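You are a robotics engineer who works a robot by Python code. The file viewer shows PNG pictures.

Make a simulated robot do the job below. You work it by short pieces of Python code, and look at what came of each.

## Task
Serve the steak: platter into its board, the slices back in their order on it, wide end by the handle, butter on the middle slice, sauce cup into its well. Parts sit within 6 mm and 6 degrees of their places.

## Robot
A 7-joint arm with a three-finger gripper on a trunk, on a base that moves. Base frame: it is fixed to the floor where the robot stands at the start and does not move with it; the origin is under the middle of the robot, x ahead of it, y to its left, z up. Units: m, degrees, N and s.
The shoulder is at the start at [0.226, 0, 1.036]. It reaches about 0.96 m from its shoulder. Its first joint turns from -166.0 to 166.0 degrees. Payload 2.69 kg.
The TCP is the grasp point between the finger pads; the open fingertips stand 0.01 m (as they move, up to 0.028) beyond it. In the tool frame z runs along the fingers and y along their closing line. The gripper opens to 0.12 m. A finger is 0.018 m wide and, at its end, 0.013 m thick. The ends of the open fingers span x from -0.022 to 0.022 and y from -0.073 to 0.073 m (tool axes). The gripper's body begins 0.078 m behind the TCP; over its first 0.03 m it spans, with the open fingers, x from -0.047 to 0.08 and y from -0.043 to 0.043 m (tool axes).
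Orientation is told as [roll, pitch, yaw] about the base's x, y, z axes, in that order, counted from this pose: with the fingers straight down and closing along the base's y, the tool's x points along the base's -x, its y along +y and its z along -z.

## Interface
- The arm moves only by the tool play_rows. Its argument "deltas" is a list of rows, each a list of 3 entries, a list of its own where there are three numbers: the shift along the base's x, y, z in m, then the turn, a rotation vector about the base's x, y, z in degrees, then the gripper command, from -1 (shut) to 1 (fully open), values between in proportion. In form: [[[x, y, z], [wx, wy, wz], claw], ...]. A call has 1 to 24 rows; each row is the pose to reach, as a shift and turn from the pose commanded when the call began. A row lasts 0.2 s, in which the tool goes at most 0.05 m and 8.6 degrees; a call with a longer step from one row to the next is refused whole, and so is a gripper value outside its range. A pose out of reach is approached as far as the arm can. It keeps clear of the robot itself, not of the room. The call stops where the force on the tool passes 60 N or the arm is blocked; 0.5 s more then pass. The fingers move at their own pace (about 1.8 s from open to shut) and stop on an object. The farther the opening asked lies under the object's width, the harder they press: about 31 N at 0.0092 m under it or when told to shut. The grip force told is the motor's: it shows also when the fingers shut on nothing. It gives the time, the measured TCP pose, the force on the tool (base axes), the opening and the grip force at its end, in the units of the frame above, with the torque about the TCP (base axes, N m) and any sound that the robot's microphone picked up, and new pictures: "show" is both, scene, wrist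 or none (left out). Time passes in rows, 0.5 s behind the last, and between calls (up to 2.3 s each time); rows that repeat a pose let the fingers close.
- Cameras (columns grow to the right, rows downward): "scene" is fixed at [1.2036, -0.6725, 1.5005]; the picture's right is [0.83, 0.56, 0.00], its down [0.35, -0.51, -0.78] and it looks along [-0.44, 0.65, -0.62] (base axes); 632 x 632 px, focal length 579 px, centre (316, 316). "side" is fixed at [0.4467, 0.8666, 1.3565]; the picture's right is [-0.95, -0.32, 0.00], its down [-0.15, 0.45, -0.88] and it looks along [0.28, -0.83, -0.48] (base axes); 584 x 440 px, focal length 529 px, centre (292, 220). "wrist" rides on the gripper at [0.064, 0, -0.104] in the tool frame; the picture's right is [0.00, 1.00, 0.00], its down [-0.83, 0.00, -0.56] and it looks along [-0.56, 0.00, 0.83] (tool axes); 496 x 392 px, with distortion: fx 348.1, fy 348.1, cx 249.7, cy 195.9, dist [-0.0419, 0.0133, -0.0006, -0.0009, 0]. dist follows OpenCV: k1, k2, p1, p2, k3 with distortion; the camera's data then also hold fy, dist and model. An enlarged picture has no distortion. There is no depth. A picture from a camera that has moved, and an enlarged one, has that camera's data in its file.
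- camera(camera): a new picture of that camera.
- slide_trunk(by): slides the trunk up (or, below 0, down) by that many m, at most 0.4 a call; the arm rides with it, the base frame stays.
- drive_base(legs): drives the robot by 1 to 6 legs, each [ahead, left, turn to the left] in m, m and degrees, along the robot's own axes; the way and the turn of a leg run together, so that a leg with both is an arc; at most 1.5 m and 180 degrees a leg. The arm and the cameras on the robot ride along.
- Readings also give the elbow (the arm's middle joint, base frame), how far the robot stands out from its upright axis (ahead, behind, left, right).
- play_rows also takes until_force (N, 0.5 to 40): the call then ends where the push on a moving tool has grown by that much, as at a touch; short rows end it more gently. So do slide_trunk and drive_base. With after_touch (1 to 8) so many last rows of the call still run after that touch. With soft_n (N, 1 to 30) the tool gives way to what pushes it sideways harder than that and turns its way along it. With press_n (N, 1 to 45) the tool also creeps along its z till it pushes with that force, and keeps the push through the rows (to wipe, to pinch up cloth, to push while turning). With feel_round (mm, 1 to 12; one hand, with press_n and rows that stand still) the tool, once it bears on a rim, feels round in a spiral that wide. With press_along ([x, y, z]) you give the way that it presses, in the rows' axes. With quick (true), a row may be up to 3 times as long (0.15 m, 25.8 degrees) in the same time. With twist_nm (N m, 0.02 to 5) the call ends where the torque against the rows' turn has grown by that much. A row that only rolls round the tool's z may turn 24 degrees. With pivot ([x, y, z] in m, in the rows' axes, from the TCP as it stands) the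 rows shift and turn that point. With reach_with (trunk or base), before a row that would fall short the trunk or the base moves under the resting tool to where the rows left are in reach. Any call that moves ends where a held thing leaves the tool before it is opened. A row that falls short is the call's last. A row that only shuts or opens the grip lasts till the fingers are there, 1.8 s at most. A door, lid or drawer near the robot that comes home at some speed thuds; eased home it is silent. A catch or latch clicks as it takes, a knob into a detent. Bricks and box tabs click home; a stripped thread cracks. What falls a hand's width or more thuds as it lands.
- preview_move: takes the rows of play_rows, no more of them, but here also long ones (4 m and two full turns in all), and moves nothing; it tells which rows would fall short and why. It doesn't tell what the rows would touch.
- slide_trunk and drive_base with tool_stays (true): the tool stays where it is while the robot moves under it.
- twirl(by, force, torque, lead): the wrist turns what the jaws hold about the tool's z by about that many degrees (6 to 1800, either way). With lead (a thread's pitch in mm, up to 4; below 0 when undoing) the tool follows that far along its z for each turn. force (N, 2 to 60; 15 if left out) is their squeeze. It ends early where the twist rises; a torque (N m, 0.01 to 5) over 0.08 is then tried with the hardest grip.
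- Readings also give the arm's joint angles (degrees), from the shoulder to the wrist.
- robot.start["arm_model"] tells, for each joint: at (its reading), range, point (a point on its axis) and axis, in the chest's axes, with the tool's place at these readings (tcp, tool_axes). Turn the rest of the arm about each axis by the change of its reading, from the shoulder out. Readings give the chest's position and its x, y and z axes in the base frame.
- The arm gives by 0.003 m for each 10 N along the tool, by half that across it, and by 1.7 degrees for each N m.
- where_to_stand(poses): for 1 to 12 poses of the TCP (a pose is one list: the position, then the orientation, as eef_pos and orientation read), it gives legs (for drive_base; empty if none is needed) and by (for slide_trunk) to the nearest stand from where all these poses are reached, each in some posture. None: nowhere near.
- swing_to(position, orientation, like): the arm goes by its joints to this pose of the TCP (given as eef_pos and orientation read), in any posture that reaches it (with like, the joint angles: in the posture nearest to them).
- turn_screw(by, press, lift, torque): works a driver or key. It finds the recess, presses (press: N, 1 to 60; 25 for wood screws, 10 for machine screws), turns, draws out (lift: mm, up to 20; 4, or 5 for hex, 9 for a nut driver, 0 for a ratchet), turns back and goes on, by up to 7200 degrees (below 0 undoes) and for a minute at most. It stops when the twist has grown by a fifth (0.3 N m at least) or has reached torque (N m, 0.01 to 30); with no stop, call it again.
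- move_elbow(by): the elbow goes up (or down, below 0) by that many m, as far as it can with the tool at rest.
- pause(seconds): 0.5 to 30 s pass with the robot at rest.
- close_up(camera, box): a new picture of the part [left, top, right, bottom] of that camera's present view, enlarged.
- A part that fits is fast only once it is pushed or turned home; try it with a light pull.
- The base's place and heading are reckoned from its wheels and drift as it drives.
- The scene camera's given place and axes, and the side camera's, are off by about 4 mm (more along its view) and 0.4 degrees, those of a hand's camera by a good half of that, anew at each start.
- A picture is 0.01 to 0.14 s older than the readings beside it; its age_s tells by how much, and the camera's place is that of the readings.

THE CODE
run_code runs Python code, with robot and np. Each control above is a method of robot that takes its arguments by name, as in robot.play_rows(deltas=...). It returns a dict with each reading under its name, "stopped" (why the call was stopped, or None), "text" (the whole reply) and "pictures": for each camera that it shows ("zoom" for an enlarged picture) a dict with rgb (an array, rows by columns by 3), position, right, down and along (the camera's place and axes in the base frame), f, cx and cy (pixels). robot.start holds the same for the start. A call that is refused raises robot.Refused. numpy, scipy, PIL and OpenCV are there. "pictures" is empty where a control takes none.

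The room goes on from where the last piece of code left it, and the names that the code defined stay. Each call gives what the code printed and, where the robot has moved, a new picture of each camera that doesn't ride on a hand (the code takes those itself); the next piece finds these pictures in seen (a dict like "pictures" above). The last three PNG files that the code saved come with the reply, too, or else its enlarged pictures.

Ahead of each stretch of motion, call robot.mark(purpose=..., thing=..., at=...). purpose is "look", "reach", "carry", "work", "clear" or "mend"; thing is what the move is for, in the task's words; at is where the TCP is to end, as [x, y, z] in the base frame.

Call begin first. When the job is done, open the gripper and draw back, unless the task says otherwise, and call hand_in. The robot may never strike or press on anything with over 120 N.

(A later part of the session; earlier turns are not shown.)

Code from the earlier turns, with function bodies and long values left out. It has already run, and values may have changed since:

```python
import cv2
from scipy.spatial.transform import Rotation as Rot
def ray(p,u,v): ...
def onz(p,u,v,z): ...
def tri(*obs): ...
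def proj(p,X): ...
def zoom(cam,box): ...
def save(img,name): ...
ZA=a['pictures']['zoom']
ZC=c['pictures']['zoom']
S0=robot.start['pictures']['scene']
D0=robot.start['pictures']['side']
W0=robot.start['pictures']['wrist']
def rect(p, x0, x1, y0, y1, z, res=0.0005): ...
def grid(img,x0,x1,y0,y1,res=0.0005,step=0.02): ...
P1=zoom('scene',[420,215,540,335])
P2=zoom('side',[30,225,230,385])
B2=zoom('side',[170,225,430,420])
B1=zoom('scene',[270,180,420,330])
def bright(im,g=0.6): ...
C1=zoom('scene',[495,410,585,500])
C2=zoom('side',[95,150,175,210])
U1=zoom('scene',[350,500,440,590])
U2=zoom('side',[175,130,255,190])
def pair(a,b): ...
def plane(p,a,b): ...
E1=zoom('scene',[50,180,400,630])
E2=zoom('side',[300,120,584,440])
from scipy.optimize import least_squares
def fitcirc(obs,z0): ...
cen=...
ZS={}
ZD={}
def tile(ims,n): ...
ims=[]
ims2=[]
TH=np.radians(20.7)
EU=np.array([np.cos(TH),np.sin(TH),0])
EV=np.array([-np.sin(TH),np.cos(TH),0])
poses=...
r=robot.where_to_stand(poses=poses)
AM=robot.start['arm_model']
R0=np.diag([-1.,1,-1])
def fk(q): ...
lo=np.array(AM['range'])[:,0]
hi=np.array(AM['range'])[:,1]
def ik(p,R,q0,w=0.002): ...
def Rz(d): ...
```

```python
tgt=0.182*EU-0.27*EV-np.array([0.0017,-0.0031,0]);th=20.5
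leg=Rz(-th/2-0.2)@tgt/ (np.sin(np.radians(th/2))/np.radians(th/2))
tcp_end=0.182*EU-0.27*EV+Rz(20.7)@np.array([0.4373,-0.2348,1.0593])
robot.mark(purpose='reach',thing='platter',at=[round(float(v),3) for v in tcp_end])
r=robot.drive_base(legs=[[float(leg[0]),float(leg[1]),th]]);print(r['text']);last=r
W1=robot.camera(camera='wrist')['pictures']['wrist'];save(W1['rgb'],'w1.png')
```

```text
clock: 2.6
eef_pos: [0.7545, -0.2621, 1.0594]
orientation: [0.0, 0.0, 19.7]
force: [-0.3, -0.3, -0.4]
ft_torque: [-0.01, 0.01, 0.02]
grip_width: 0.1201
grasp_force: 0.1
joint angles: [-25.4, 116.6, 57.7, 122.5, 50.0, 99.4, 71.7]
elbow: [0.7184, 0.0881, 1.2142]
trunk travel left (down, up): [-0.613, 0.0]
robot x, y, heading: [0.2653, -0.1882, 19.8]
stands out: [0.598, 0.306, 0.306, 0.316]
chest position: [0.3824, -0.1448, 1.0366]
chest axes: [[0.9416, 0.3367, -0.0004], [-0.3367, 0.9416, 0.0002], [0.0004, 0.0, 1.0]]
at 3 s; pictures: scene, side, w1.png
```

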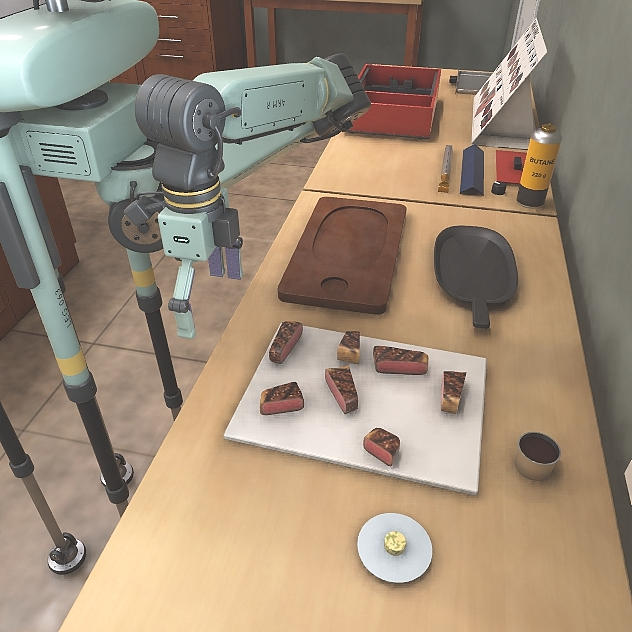

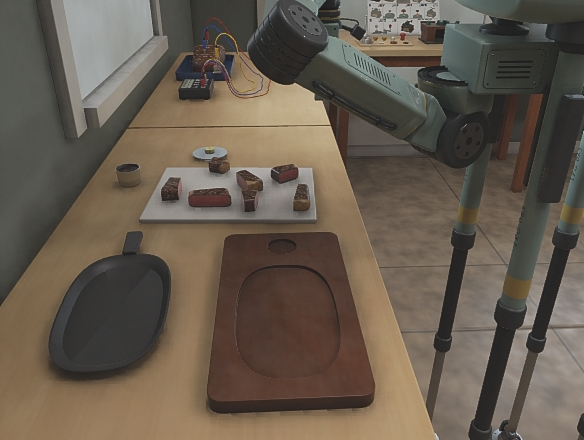

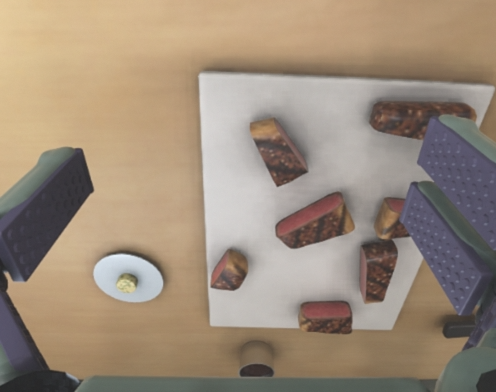

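```python
W1a=zoom('wrist',[180,50,496,300]);W1b=zoom('wrist',[80,210,310,392]);W1c=zoom('wrist',[270,200,496,380])
print({k:v for k,v in W1a.items() if k!='rgb'},W1a['rgb'].shape)
def up(im,s=2): return cv2.resize(im,None,fx=s,fy=s,interpolation=cv2.INTER_CUBIC)
save(up(W1a['rgb']),'a.png');save(up(W1b['rgb']),'b.png');save(up(W1c['rgb']),'c.png')
```

```text
{'position': array([ 0.695 , -0.2834,  1.1634]), 'right': array([-0.3403,  0.9403,  0.0014]), 'down': array([0.7817, 0.282 , 0.5563]), 'along': array([ 0.5227,  0.1903, -0.831 ]), 'f': 527.7, 'cx': 109.7, 'cy': 226.2, 'age_s': 0.121} (388, 496, 3)
at 3 s; pictures: a.png, b.png, c.png
```

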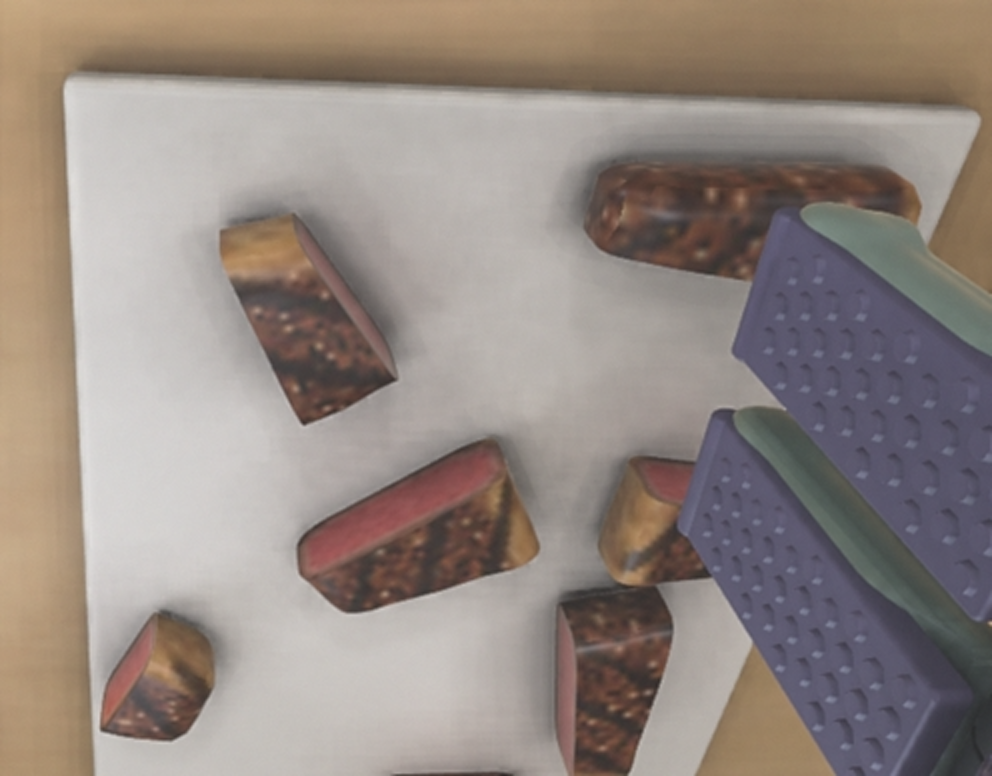

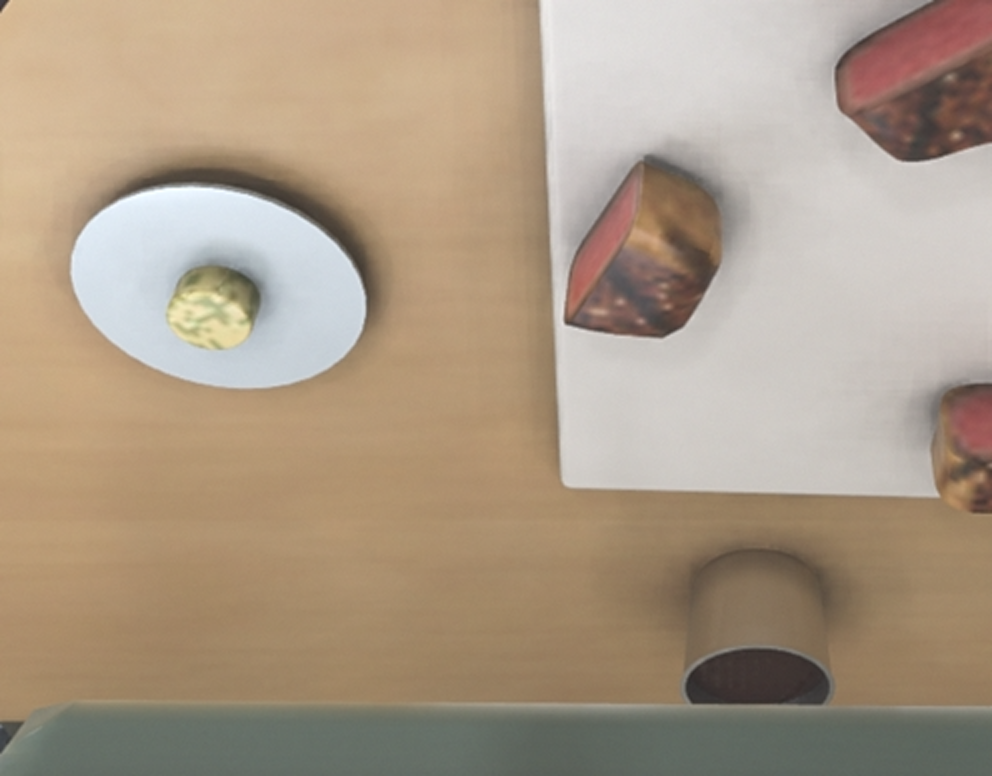

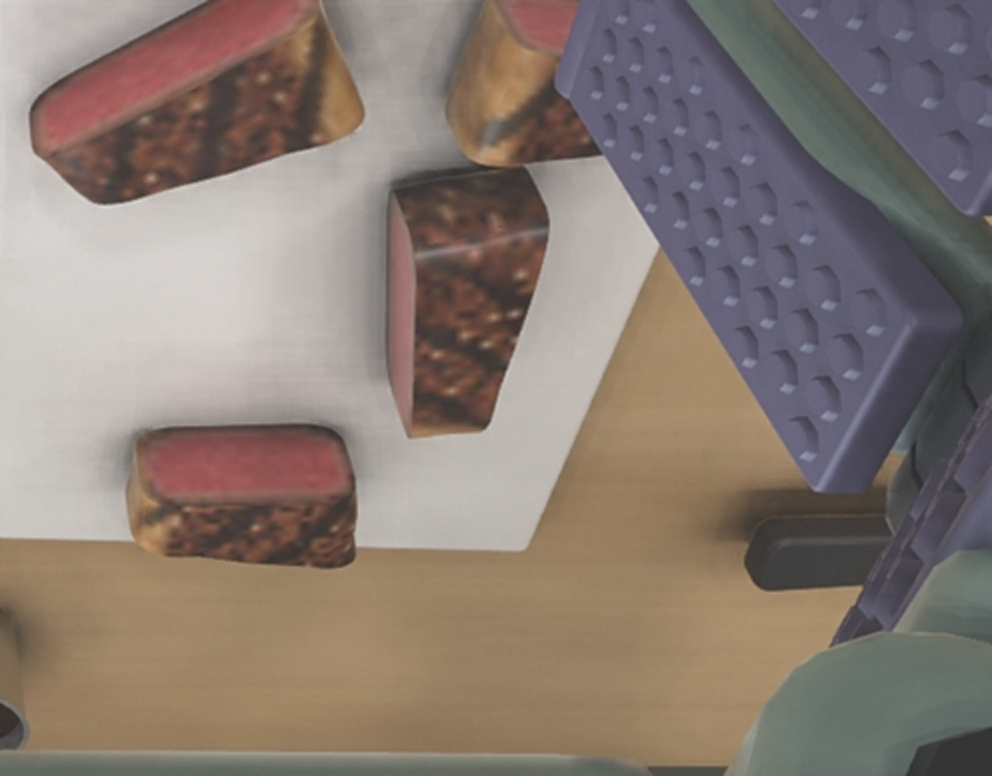

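```python
ref=np.array([[0.7884,-0.2927],[0.7027,-0.0387],[1.1287,-0.1776],[1.0415,0.0769],[1.0736,-0.3059]])
for z in (0.843,0.847):
    m=np.array([onz(W1a,65/2,76/2,z),onz(W1a,981/2,113/2,z),onz(W1b,562/2,487/2,z),onz(W1c,527/2,551/2,z),onz(W1b,210/2,320/2,z+0.012)])
    print(z);print(m[:,:2]-ref)
state={}
def cur():
    return np.array(last['eef_pos']),last['orientation']
def mkrows(wps,p0,y0,g0,vmax=0.04,wmax=8.0):
    # wps: list of (pos,yaw,grip). returns absolute samples along a rounded polyline
    pts=[(np.array(p0,float),y0,g0)]+[(np.array(p,float),y,g) for p,y,g in wps]
    out=[]
    for (a,ya,ga),(b,yb,gb) in zip(pts[:-1],pts[1:]):
        n=max(1,int(np.ceil(max(np.linalg.norm(b-a)/vmax,abs(yb-ya)/wmax)-1e-9)))
        for i in range(1,n+1):
            t=i/n;out.append((a+(b-a)*t,ya+(yb-ya)*t,ga+(gb-ga)*t))
    return out
def torows(S,p0,y0):
    return [[[float(v) for v in (p-p0)],[0.,0.,float(y-y0)],float(np.clip(g,-1,1))] for p,y,g in S]
p0=np.array(last['eef_pos'])
S=mkrows([([0.85,-0.07,1.04],21,0.5),([0.982,0.19,0.95],23,0),([0.982,0.19,0.875],23,0)],p0,19.7,1)
print(len(S));print(robot.preview_move(deltas=torows(S,p0,19.7))['text'])
```

```text
0.843
[[-0.002  -0.0056]
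 [ 0.0005  0.0024]
 [ 0.0072 -0.0087]
 [ 0.0121  0.0003]
 [ 0.0027 -0.0098]]
0.847
[[-0.0031 -0.0054]
 [ 0.0004 -0.0007]
 [ 0.0017 -0.0099]
 [ 0.0076 -0.0042]
 [-0.0022 -0.0094]]
16
every row is in reach
at 3 s; pictures: scene, side
```

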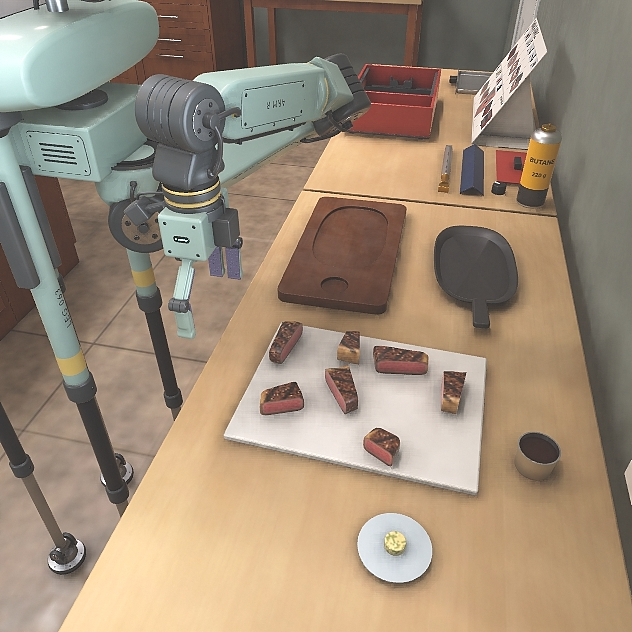

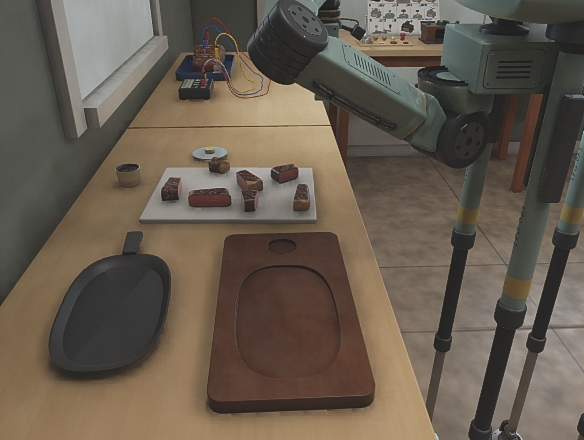

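```python
CMD={'p':np.array(last['eef_pos']),'y':19.7,'g':1.0}
LOG=[]
def brief(r):
    print({k:r.get(k) for k in ('stopped','clock','eef_pos','orientation','force','ft_torque','grip_width','grasp_force','joint angles','robot x, y, heading','chest position')})
def play(S,**kw):
    global last
    for i in range(0,len(S),24):
        ch=S[i:i+24]
        r=robot.play_rows(deltas=torows(ch,CMD['p'],CMD['y']),**kw);last=r;LOG.append(r)
        if r['stopped']:
            print('STOP',r['text']);CMD['p']=np.array(r['eef_pos']);CMD['g']=ch[-1][2];return r
        CMD['p'],CMD['y'],CMD['g']=ch[-1]
    brief(r);return r
def go(wps,vmax=0.04,wmax=8.0,**kw):
    return play(mkrows(wps,CMD['p'],CMD['y'],CMD['g'],vmax,wmax),**kw)
def wrist():
    p=robot.camera(camera='wrist')['pictures']['wrist'];p['tcp']=np.array(last['eef_pos']);p['ori']=list(last['orientation']);return p
def wzoom(box):
    p=zoom('wrist',box);p['tcp']=np.array(last['eef_pos']);p['ori']=list(last['orientation']);return p
robot.mark(purpose='reach',thing='platter',at=[0.988,0.187,0.873])
go([([0.85,-0.10,1.03],55,1)])
W2=wrist();save(up(W2['rgb']),'a.png')
```

```text
{'stopped': None, 'clock': 4.2, 'eef_pos': [0.8509, -0.0992, 1.0289], 'orientation': [0.1, 0.4, 54.9], 'force': [0.0, -0.3, -1.0], 'ft_torque': [0.04, -0.03, 0.01], 'grip_width': 0.1201, 'grasp_force': 0.0, 'joint angles': [-46.8, 110.2, 64.8, 116.3, 59.8, 101.8, 67.6], 'robot x, y, heading': [0.2657, -0.1885, 19.8], 'chest position': [0.3826, -0.1451, 1.0363]}
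at 4 s; pictures: scene, side, a.png
```

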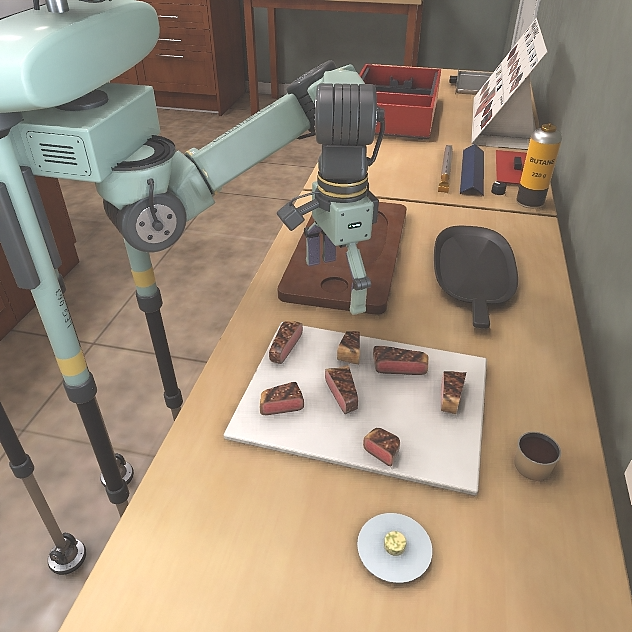

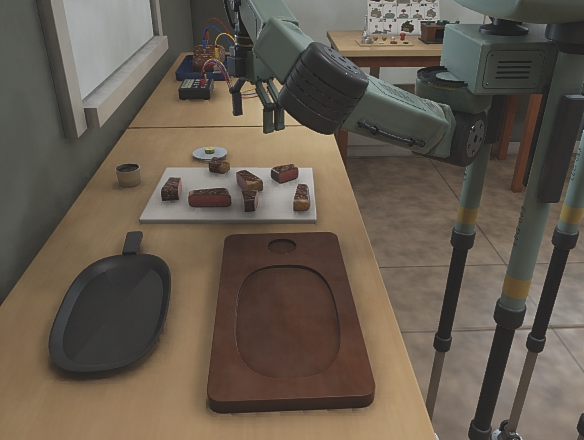

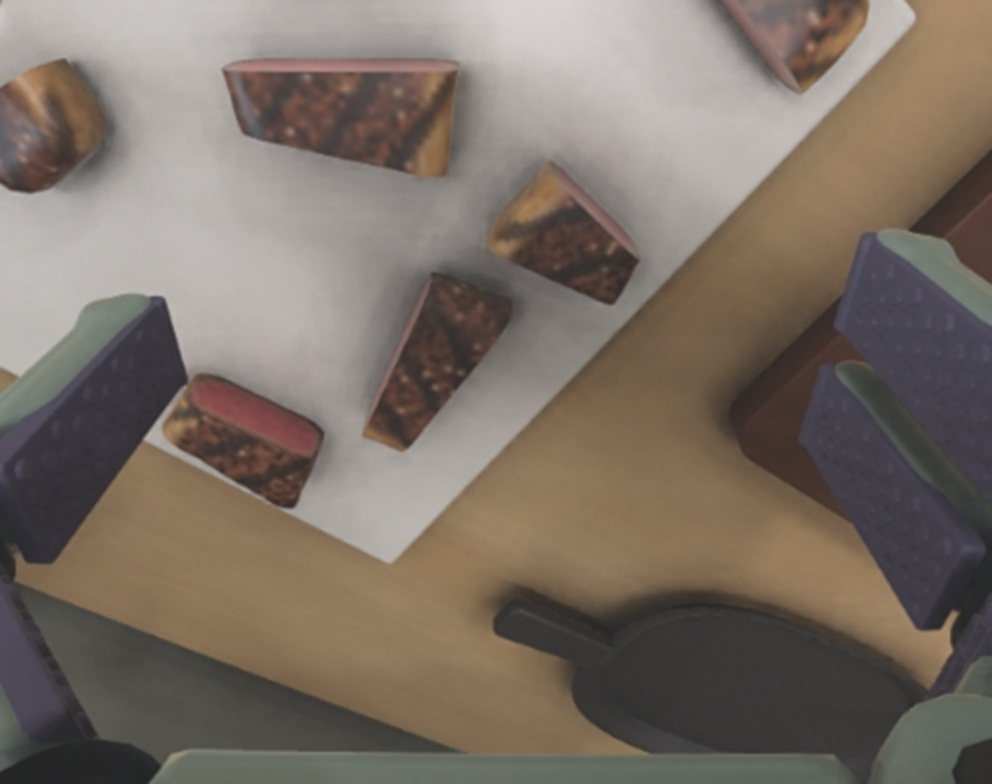

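```python
W2E=wzoom([100,0,245,115]);W2B=wzoom([215,60,340,165]);W2C=wzoom([150,125,285,235]);W2D=wzoom([65,170,185,265]);W2G=wzoom([0,10,110,110]);W2A=wzoom([350,0,470,90]);W2H=wzoom([170,250,330,370])
save(tile([w['rgb'] for w in (W2E,W2B,W2C,W2D,W2A,W2H)],3),'a.png')
go([([0.95,0.09,0.99],95,0.6),([0.990,0.182,0.945],114.5,0.2)])
W3=wrist();save(up(W3['rgb']),'b.png')
```

```text
{'stopped': None, 'clock': 6.6, 'eef_pos': [0.9887, 0.1838, 0.9455], 'orientation': [0.4, 0.0, 114.6], 'force': [-1.1, 1.1, 0.1], 'ft_torque': [0.0, -0.02, 0.0], 'grip_width': 0.0716, 'grasp_force': 0.1, 'joint angles': [-49.5, 104.1, 85.6, 76.0, 77.0, 97.8, 57.1], 'robot x, y, heading': [0.2657, -0.1885, 19.8], 'chest position': [0.3825, -0.145, 1.0363]}
at 7 s; pictures: scene, side, a.png, b.png
```

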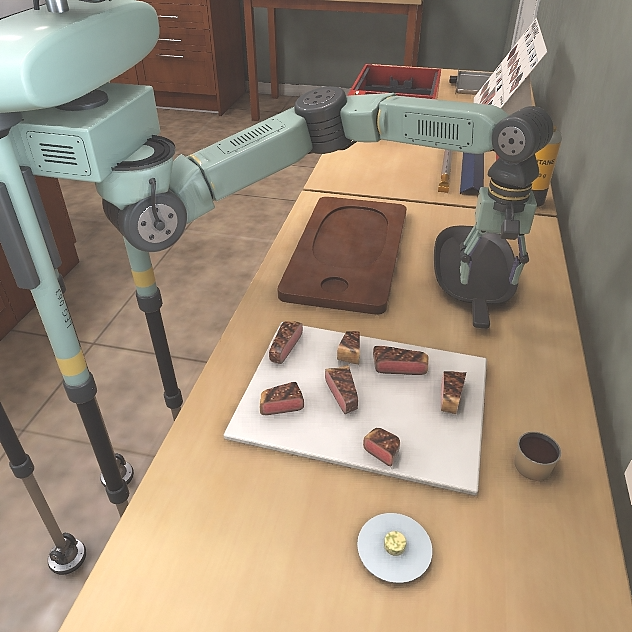

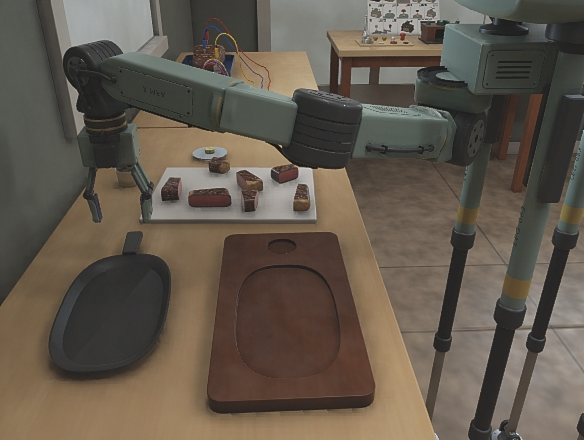

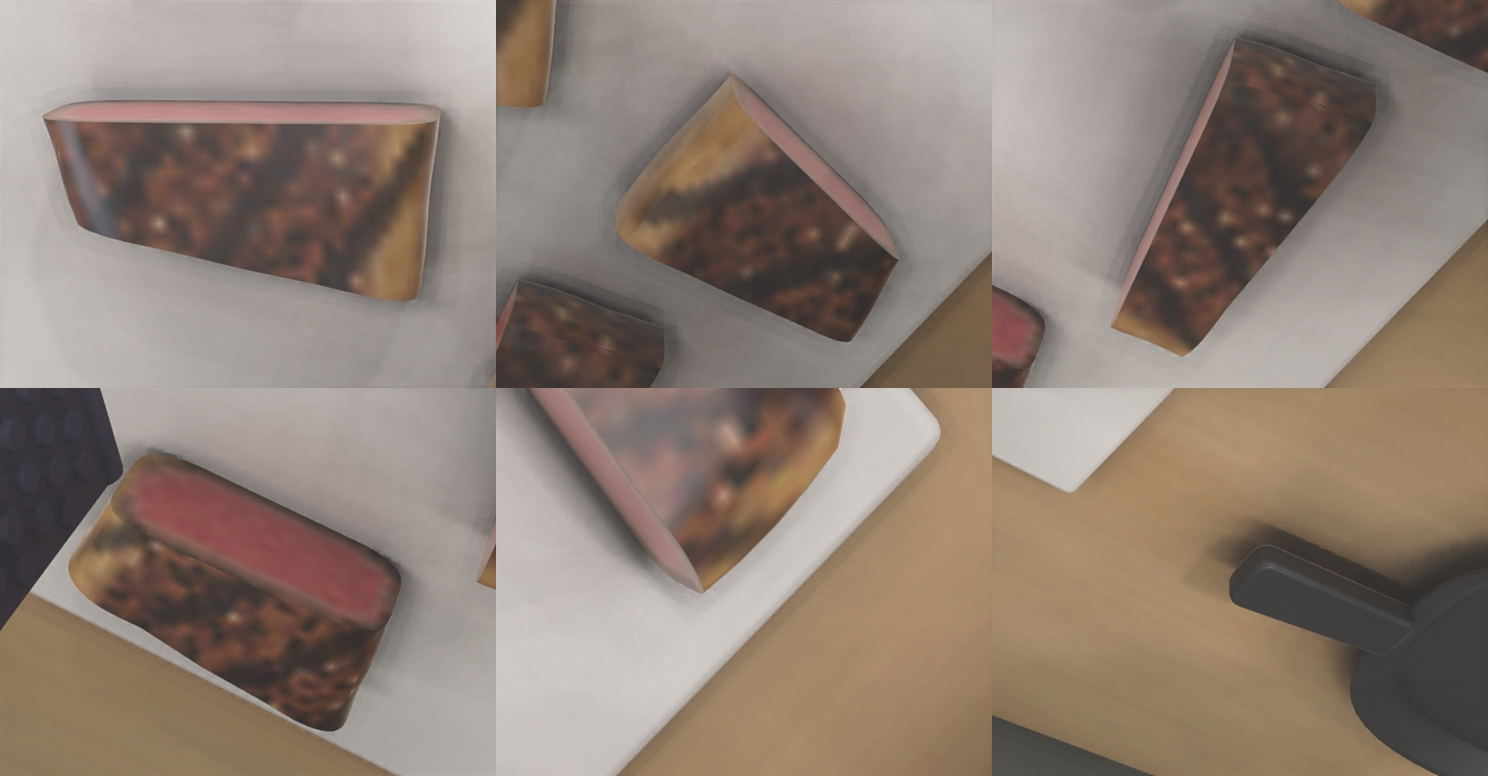

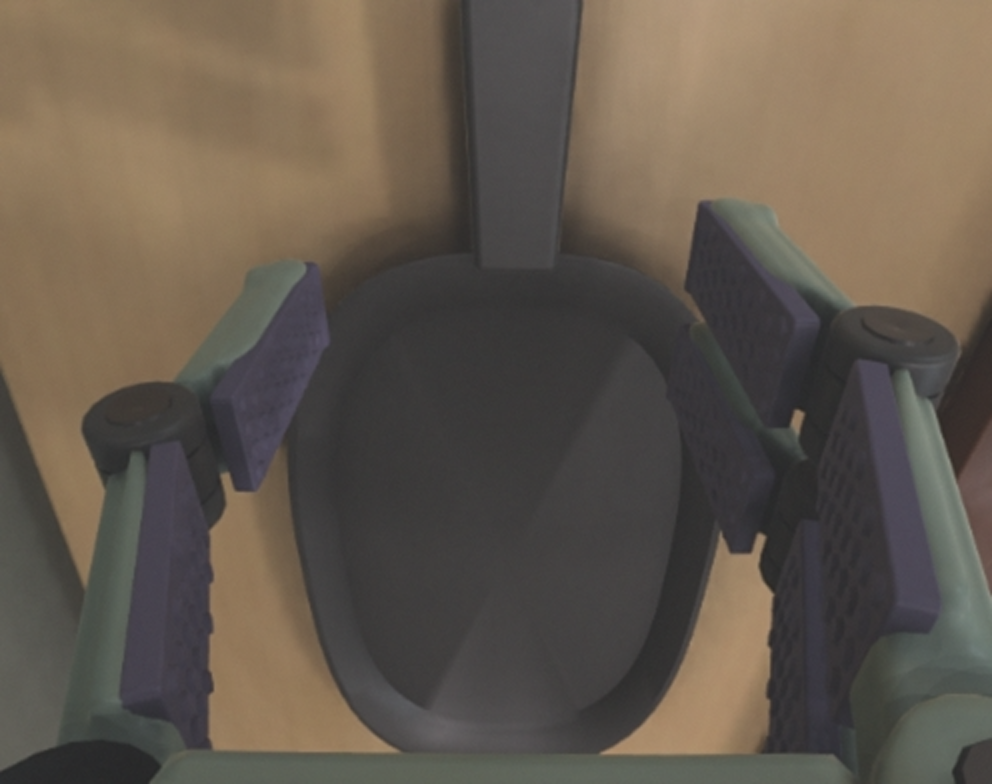

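```python
W3H=wzoom([180,0,340,150]);W3P=wzoom([110,110,400,392])
F1=zoom('scene',[440,210,545,335]);F2=zoom('side',[70,160,175,265])
save(up(bright(W3H['rgb'])),'a.png');save(pair(F1['rgb'],F2['rgb']),'b.png');save(up(bright(W3P['rgb'])),'c.png')
print(W3H['rgb'].shape,F2['rgb'].shape)
```

```text
(388, 496, 3) (440, 584, 3)
at 7 s; pictures: a.png, b.png, c.png
```

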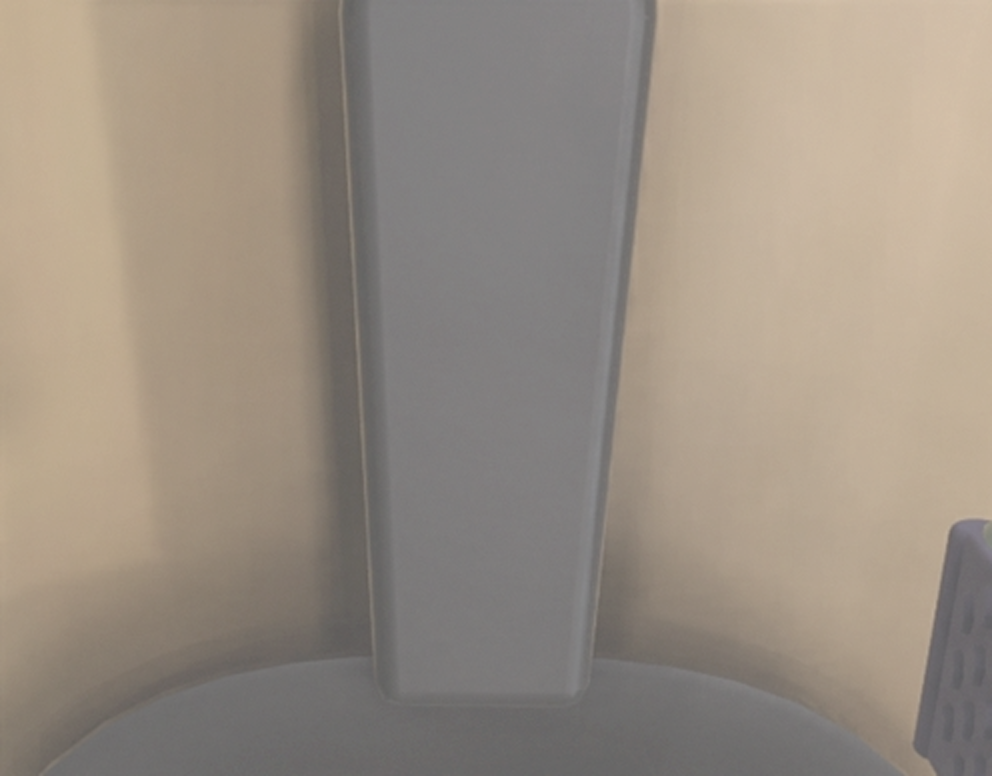

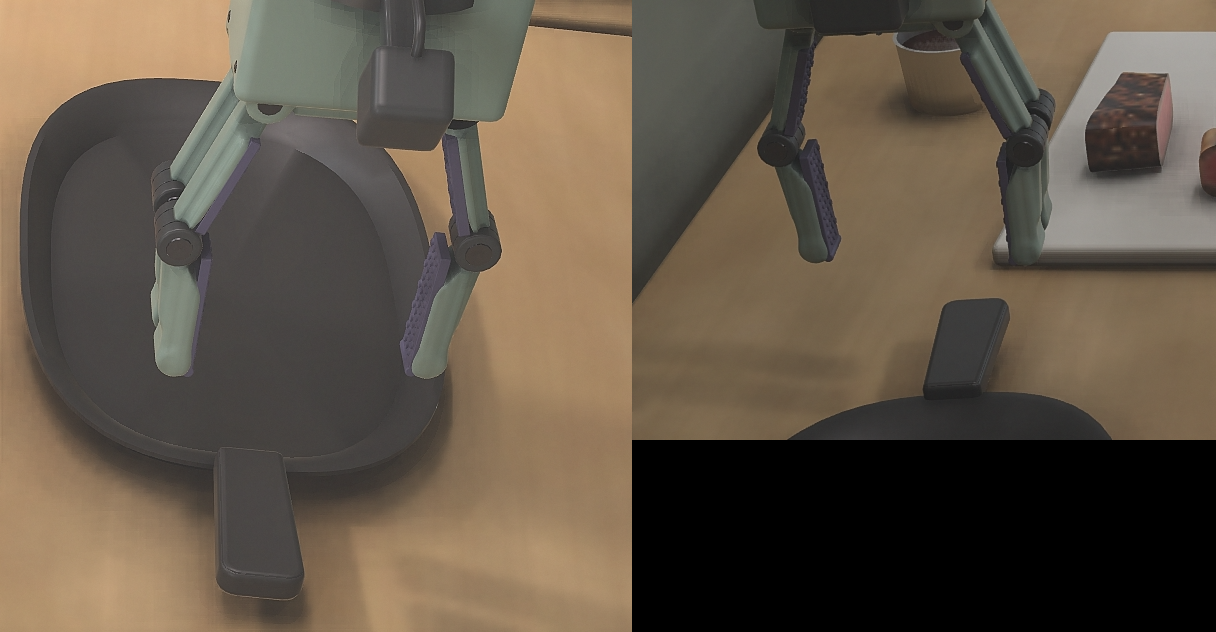

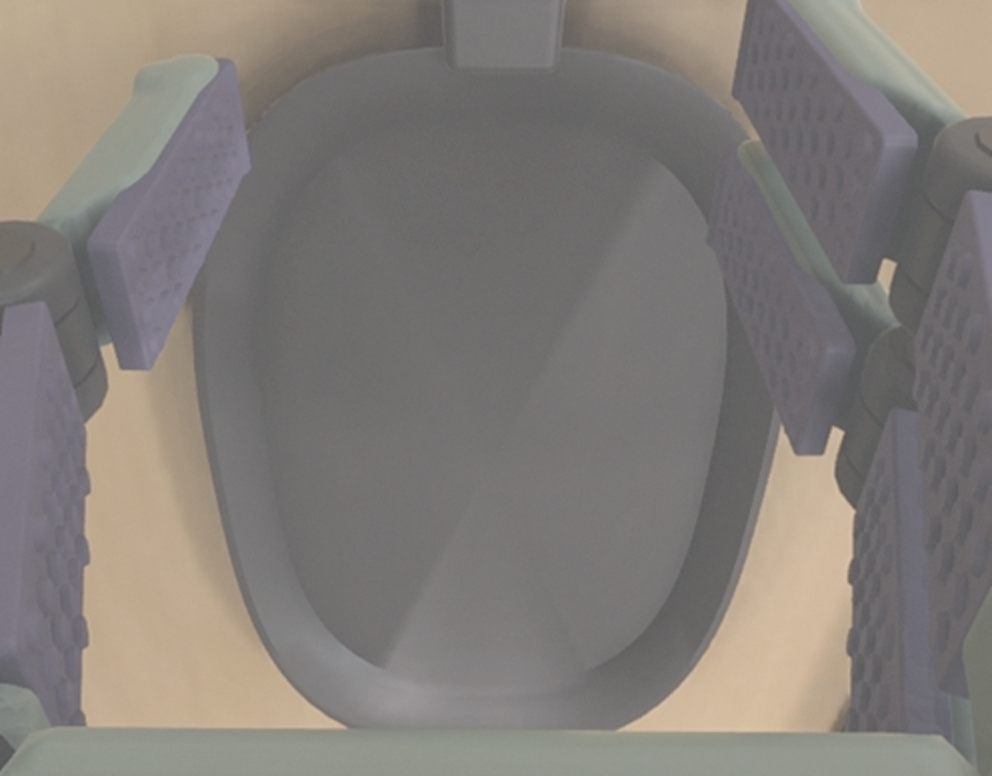

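```python
def kind(p):
    o=np.array(p['position'])
    if np.linalg.norm(o-S0['position'])<1e-3: return 's'
    if np.linalg.norm(o-D0['position'])<1e-3: return 'd'
    return 'w'
def vkey(p): return tuple(np.round(p['position'],4))
CAL=np.zeros(21);VN={}
def cor(p,c=None,vn=None):
    c=CAL if c is None else c;vn=VN if vn is None else vn
    q=dict(p);R=np.array([p['right'],p['down'],p['along']]).T;o=np.array(p['position'],float);k=kind(p)
    U,_,Vt=np.linalg.svd(R);R=U@Vt
    d={'s':c[0:6],'d':c[6:12],'w':c[12:18]}[k].copy()
    if k=='w' and vkey(p) in vn: d=d+vn[vkey(p)]
    o=o+R@d[:3];R=R@Rot.from_rotvec(d[3:]).as_matrix()
    if k!='w':
        G=Rz(np.degrees(c[20]));c0=np.array([0.3,-0.19,0]);o=G@(o-c0)+c0+[c[18],c[19],0];R=G@R
    q['position']=o;q['right'],q['down'],q['along']=R.T;return q
OBS={
'c1':[(ZA,8,385),(ZC,539,177),(W1a,32.5,38)],
'c2':[(ZA,138,128),(ZC,550,307),(W1a,490.5,56.5),(W2A,449,36)],
'c3':[(ZA,583,514),(ZC,169,177),(W1b,281,243.5)],
'c4':[(ZA,602,210),(ZC,100,308),(W1c,263.5,275.5),(W2H,78,105)],
'bt':[(U1,319,288),(U2,253,135.5),(W1b,105,160)],
'hr':[(P1,313.5,443),(P2,290.5,73.5),(W3H,242,348),(W2H,403,253)],
}
def ba(OBS,zs=()):
    global CAL,VN
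    names=list(OBS);X0=np.array([tri(*[(cor(p),u,v) for p,u,v in OBS[n]])[0] for n in names])
    views=sorted({vkey(p) for n in names for p,_,_ in OBS[n] if kind(p)=='w'})
    sig=np.array([.003,.003,.005,.005,.005,.005]*2+[.0015,.0015,.0025,.003,.003,.003]+[.02,.02,.03])
    sv=np.array([.0005]*3+[.0015]*3)
    pics={id(p):p for n in names for p,_,_ in OBS[n]}
    def f(x):
        c=x[:21];vn={k:x[21+6*i:27+6*i] for i,k in enumerate(views)};X=x[21+6*len(views):].reshape(-1,3);r=[c/sig]+[v/sv for v in vn.values()]
        cp={i:cor(p,c,vn) for i,p in pics.items()}
        for n,P in zip(names,X):
            for p,u,v in OBS[n]:
                q=cp[id(p)];dist=(P-q['position'])@q['along'];r.append((proj(q,P)[0]-[u,v])*dist/q['f']/(0.0004 if n[0]=='t' else 0.0009))
        for n,z,s in zs: r.append([(X[names.index(n)][2]-z)/s])
        return np.concatenate(r)
    s=least_squares(f,np.r_[CAL,np.zeros(6*len(views)),X0.ravel()],loss='soft_l1',f_scale=2,x_scale=0.001)
    CAL=s.x[:21];VN={k:s.x[21+6*i:27+6*i] for i,k in enumerate(views)};X=s.x[21+6*len(views):].reshape(-1,3)
    print('scene',CAL[:6],'\nside',CAL[6:12],'\nwrist',CAL[12:18],'\ndrift',CAL[18:20],np.degrees(CAL[20]))
    for n,P in zip(names,X): print(n,P,tri(*[(cor(p),u,v) for p,u,v in OBS[n]])[1])
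    return dict(zip(names,X))
PT=ba(OBS)
```

```text
scene [ 0.0003 -0.0011  0.002   0.0002 -0.0014 -0.0014] 
side [-0.     -0.0021  0.001  -0.0003  0.0022  0.002 ] 
wrist [-0.0008 -0.0005  0.0007  0.0008 -0.0017 -0.0023] 
drift [-0.0003 -0.0011] -0.7432672264045925
c1 [ 0.7847 -0.3001  0.8487] [0.0003, 0.0002, 0.0001]
c2 [ 0.7024 -0.0459  0.8506] [0.0002, 0.0003, 0.0004, 0.0005]
c3 [ 1.1259 -0.1902  0.8489] [0.0001, 0.0, 0.0]
c4 [1.0425 0.0645 0.85  ] [0.0002, 0.0003, 0.0003, 0.0002]
bt [ 1.0691 -0.3171  0.8604] [0.0003, 0.0005, 0.0004]
hr [0.9779 0.1954 0.8638] [0.0, 0.0002, 0.0003, 0.0004]
at 7 s; pictures: none, as the robot has not moved
```

```python
def gray(im): return cv2.cvtColor(im,cv2.COLOR_RGB2GRAY).astype(np.float32)
def bp(g): return cv2.GaussianBlur(g,(0,0),2.5)-cv2.GaussianBlur(g,(0,0),14)
def tie(pics,X,h=0.007,s=0.004,res=0.00025):
    x,y,z=X;t=bp(gray(rect(cor(pics[0]),x-h-.004,x+h+.004,y-h-.004,y+h+.004,z,res)))[16:-16,16:-16]
    out=[(pics[0],*proj(cor(pics[0]),X)[0])];sc=[]
    for p in pics[1:]:
        g=bp(gray(rect(cor(p),x-h-s-.004,x+h+s+.004,y-h-s-.004,y+h+s+.004,z,res)))[16:-16,16:-16]
        m=cv2.matchTemplate(g,t,cv2.TM_CCOEFF_NORMED);i,j=np.unravel_index(m.argmax(),m.shape);n=round(s/res);sc.append(round(float(m.max()),2))
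        if m.max()>0.6: out.append((p,*proj(cor(p),[x-(i-n)*res,y-(j-n)*res,z])[0]))
    return out,sc
ZT=0.880
seed={'E':(W2E,250,190),'B':(W2B,265,245),'C':(W2C,255,200),'D':(W2D,255,232)}
for k,(p,u,v) in seed.items():
    X=onz(cor(p),u,v,ZT);o,sc=tie([p,ZS[k],ZD[k]]+([W1c] if k!='B' else []),X);print(k,X,sc);OBS['t'+k]=o
X=onz(cor(W1a),158,172,ZT);o,sc=tie([W1a,ZS['F'],ZD['F']],X);print(X,sc);OBS['tF']=o
X=onz(cor(W1b),322,152,ZT);o,sc=tie([ZS['G'],W1b,ZD['G']],X);print(X,sc);OBS['tG']=o
X=onz(cor(ZS['A']),*proj(ZS['A'],[0.748,-0.088,0.875])[0],ZT);o,sc=tie([ZS['A'],ZD['A']],X);print(X,sc);OBS['tA']=o
OBS={k:v for k,v in OBS.items() if len(v)>1}
PT=ba(OBS)
```

```text
E [ 0.887  -0.1397  0.88  ] [0.99, 0.92, 1.0]
B [ 0.8523 -0.0525  0.88  ] [0.97, 0.63]
C [ 0.9225 -0.0406  0.88  ] [0.98, 0.61, 0.98]
D [ 1.0236 -0.0511  0.88  ] [0.93, 0.85, 1.0]
[ 0.8257 -0.2067  0.88  ] [0.98, 0.95]
[ 0.9959 -0.2011  0.88  ] [0.89, 0.91]
[ 0.7507 -0.0986  0.88  ] [0.36]
scene [ 0.0006 -0.0008  0.0016  0.0009 -0.0015  0.0004] 
side [ 0.0003 -0.0022  0.0005 -0.0008  0.0027  0.0024] 
wrist [-0.0011 -0.0007  0.0003  0.0007 -0.0015 -0.0031] 
drift [ 0.0005 -0.0028] -0.6290552773777908
c1 [ 0.7846 -0.3003  0.8483] [0.0006, 0.0004, 0.0002]
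c2 [ 0.7022 -0.0461  0.8504] [0.0005, 0.0003, 0.0002, 0.0007]
c3 [ 1.1262 -0.1903  0.8485] [0.0004, 0.0005, 0.0002]
c4 [1.0425 0.0645 0.8499] [0.0006, 0.0009, 0.0006, 0.0005]
bt [ 1.0695 -0.3172  0.8599] [0.0003, 0.0004, 0.0004]
hr [0.978  0.1951 0.8637] [0.0003, 0.0008, 0.0002, 0.0006]
tE [ 0.8871 -0.1402  0.8815] [0.0002, 0.0002, 0.0001, 0.0002]
tB [ 0.8524 -0.0535  0.8815] [0.0001, 0.0001, 0.0002]
tC [ 0.9222 -0.0417  0.8815] [0.0001, 0.0001, 0.0001, 0.0002]
tD [ 1.023  -0.0519  0.8813] [0.0, 0.0002, 0.0004, 0.0002]
tF [ 0.8245 -0.2073  0.8814] [0.0002, 0.0002, 0.0001]
tG [ 0.9972 -0.2023  0.8811] [0.0002, 0.0002, 0.0002]
at 7 s; pictures: none, as the robot has not moved
```

```python
def sup(q,z,n=200):
    cx,cy,ang,a,b,e=q;t=np.linspace(0,2*np.pi,n,endpoint=False)
    P=np.stack([a*np.sign(np.cos(t))*np.abs(np.cos(t))**(2/e),b*np.sign(np.sin(t))*np.abs(np.sin(t))**(2/e),0*t],1)
    return P@Rz(ang).T+[cx,cy,z]
def supd(q,X):
    cx,cy,ang,a,b,e=q;L=(X-[cx,cy,0])@Rz(ang);r=(np.abs(L[:,0]/a)**e+np.abs(L[:,1]/b)**e)**(1/e)
    return np.hypot(L[:,0],L[:,1])*(1-1/r)
def fitsup(obs,q0,z0,fixz=False):
    cs=[(cor(p),pts) for p,pts in obs]
    def f(x):
        z=z0 if fixz else x[6]
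        return supd(x[:6],np.array([onz(p,u,v,z) for p,pts in cs for u,v in pts]))
    s=least_squares(f,np.r_[q0,z0],x_scale=[.001,.001,.3,.001,.001,.1,.001]);return s.x,np.abs(s.fun).max(),s.fun.std()
def over(p,curves,g=0.7,s=1):
    im=np.ascontiguousarray(up(bright(p['rgb'],g),s)) if s>1 else bright(p['rgb'],g).copy();q=cor(p)
    for i,C in enumerate(curves):
        for u,v in proj(q,C): cv2.circle(im,(int(round((u+.5)*s-.5)),int(round((v+.5)*s-.5))),1,[(255,0,0),(0,255,0),(0,255,255),(255,0,255)][i%4],-1)
    return im
rimP1=[(74,220),(80,145),(110,92),(160,62),(225,55),(330,65),(410,93),(470,150),(497,220),(517,330),(507,400),(470,445),(400,463),(200,443),(120,390),(82,310)]
rimP2=[(68,330),(85,265),(130,165),(190,105),(250,83),(340,80),(390,105),(405,155),(394,240),(360,325),(290,381),(200,401),(120,400),(80,378)]
rimW=[(193/2,330/2),(215/2,520/2),(280/2,675/2),(300/2,82/2),(400/2,50/2),(620/2,53/2),(700/2,90/2),(760/2,520/2),(700/2,668/2)]
qp,e1,e2=fitsup([(P1,rimP1),(P2,rimP2),(W3P,rimW)],[0.92,0.32,114.5,0.14,0.085,2.8],0.856);print(qp,e1,e2)
recB1=[(180,295),(195,225),(230,160),(280,120),(345,108),(430,120),(480,152),(498,195),(490,265),(455,335),(400,366),(340,372),(260,364),(205,340)]
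recB2=[(145,240),(152,165),(175,115),(210,94),(255,89),(310,95),(350,125),(372,180),(383,255),(372,305),(335,335),(265,345),(205,338),(160,305)]
qr,e1,e2=fitsup([(B1,recB1),(B2,recB2)],[0.65,0.27,110,0.128,0.08,2.8],0.863);print(qr,e1,e2)
save(pair(over(P1,[sup(qp[:6],qp[6],90)]),over(P2,[sup(qp[:6],qp[6],90)])),'a.png')
save(pair(over(B1,[sup(qr[:6],qr[6],90),sup(qr[:6],qr[6]-0.008,90)]),over(B2,[sup(qr[:6],qr[6],90),sup(qr[:6],qr[6]-0.008,90)])),'b.png')
h=[onz(cor(W3H),u/2,v/2,0.8615) for u,v in [(341,40),(373,660),(654,40),(594,660)]]
print(np.array(h));m0=(h[0]+h[2])/2;m1=(h[1]+h[3])/2;print(m0,m1,np.degrees(np.arctan2(*(m1-m0)[1::-1])),np.linalg.norm(h[0]-h[2]),np.linalg.norm(h[1]-h[3]))
print('rim at root',onz(cor(W3H),484/2,652/2,qp[6]))
print('tips',tri((cor(F1),410,372),(cor(F2),830-632,260)),tri((cor(F1),190,374),(cor(F2),1010-632,263)))
```

```text
[  0.92     0.3238 114.4239   0.1434   0.082    2.8094   0.8573] 0.0018309463251700345 0.0007168977962776565
[  0.6606   0.2696 111.6186   0.1315   0.076    2.7489   0.8613] 0.0025565314522663697 0.0012221551578451115
[[1.0179 0.1428 0.8615]
 [0.9906 0.1975 0.8615]
 [0.9916 0.1306 0.8615]
 [0.9681 0.1871 0.8615]]
[1.0048 0.1367 0.8615] [0.9794 0.1923 0.8615] 114.53473685387159 0.02904835134304152 0.024754563612252478
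rim at root [0.9789 0.193  0.8573]
tips (array([1.0258, 0.197 , 0.916 ]), [0.0, 0.0]) (array([0.9604, 0.1651, 0.9088]), [0.0009, 0.0009])
at 7 s; pictures: a.png, b.png
```

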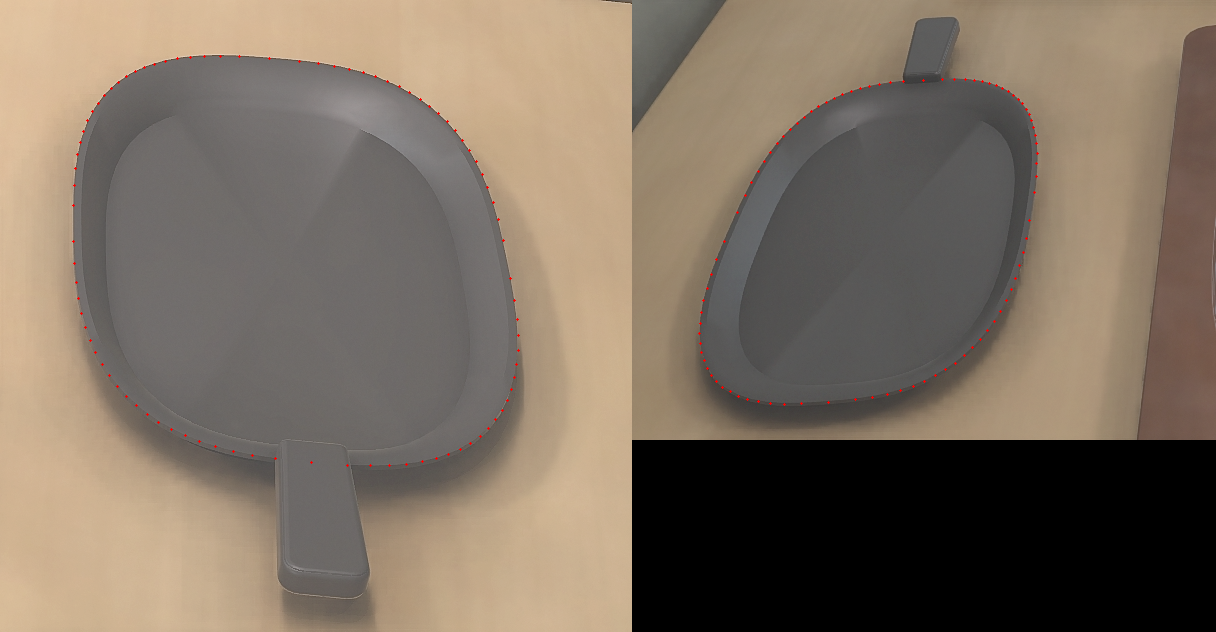

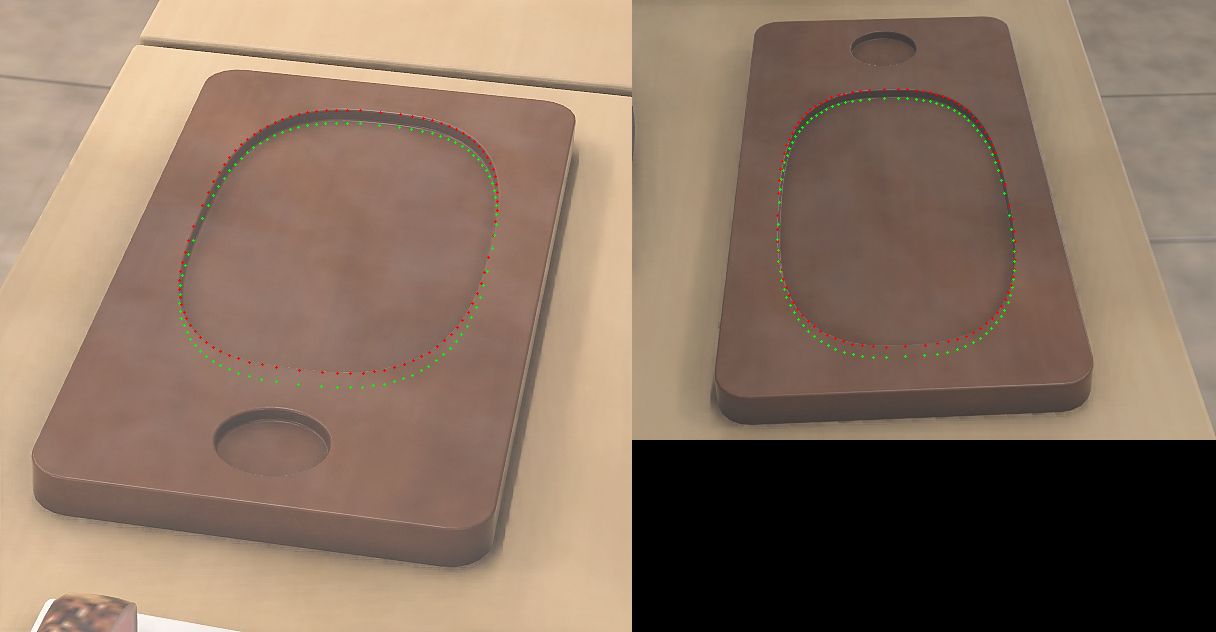

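```python
def toolR(o): return Rot.from_euler('xyz',o,degrees=True).as_matrix()@R0
def ontool(p,u,v,axis,val):
    o,d=ray(cor(p),u,v);R=toolR(p['ori']);o=R.T@(o-p['tcp']);d=R.T@d;return o+d*(val-o[axis])/d[axis]
print([ontool(W3,u/2,v/2,1,-0.036) for u,v in [(316,264),(329,343)]],[ontool(W3,u/2,v/2,1,0.036) for u,v in [(699,203),(686,288)]])
print([ontool(W2,u/2,v/2,1,-0.06) for u,v in [(163,298),(187,380)]],[ontool(W2,u/2,v/2,1,0.06) for u,v in [(865,234),(836,325)]])
robot.mark(purpose='reach',thing='platter',at=[0.990,0.169,0.876])
go([([0.9905,0.1685,0.91],114.5,0.0),([0.9905,0.1685,0.8765],114.5,-0.15)],vmax=0.02)
W4=wrist();save(up(bright(W4['rgb'],.8)),'a.png')
F1=zoom('scene',[430,245,535,350]);F2=zoom('side',[85,195,182,268]);save(pair(F1['rgb'],F2['rgb']),'b.png')
```

```text
[array([ 0.0111, -0.036 ,  0.0239]), array([-0.0072, -0.036 ,  0.0249])] [array([0.0248, 0.036 , 0.0213]), array([0.0082, 0.036 , 0.0206])]
[array([ 0.0093, -0.06  ,  0.0085]), array([-0.0083, -0.06  ,  0.0086])] [array([0.0234, 0.06  , 0.0049]), array([0.0063, 0.06  , 0.0054])]
{'stopped': None, 'clock': 7.9, 'eef_pos': [0.9912, 0.1669, 0.8757], 'orientation': [0.0, -0.2, 114.5], 'force': [-0.6, -0.1, -0.4], 'ft_torque': [-0.01, 0.02, -0.02], 'grip_width': 0.0515, 'grasp_force': 0.0, 'joint angles': [-50.1, 99.4, 89.5, 81.8, 80.9, 91.9, 53.3], 'robot x, y, heading': [0.2657, -0.1885, 19.8], 'chest position': [0.3825, -0.1449, 1.0363]}
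at 8 s; pictures: scene, side, a.png, b.png
```

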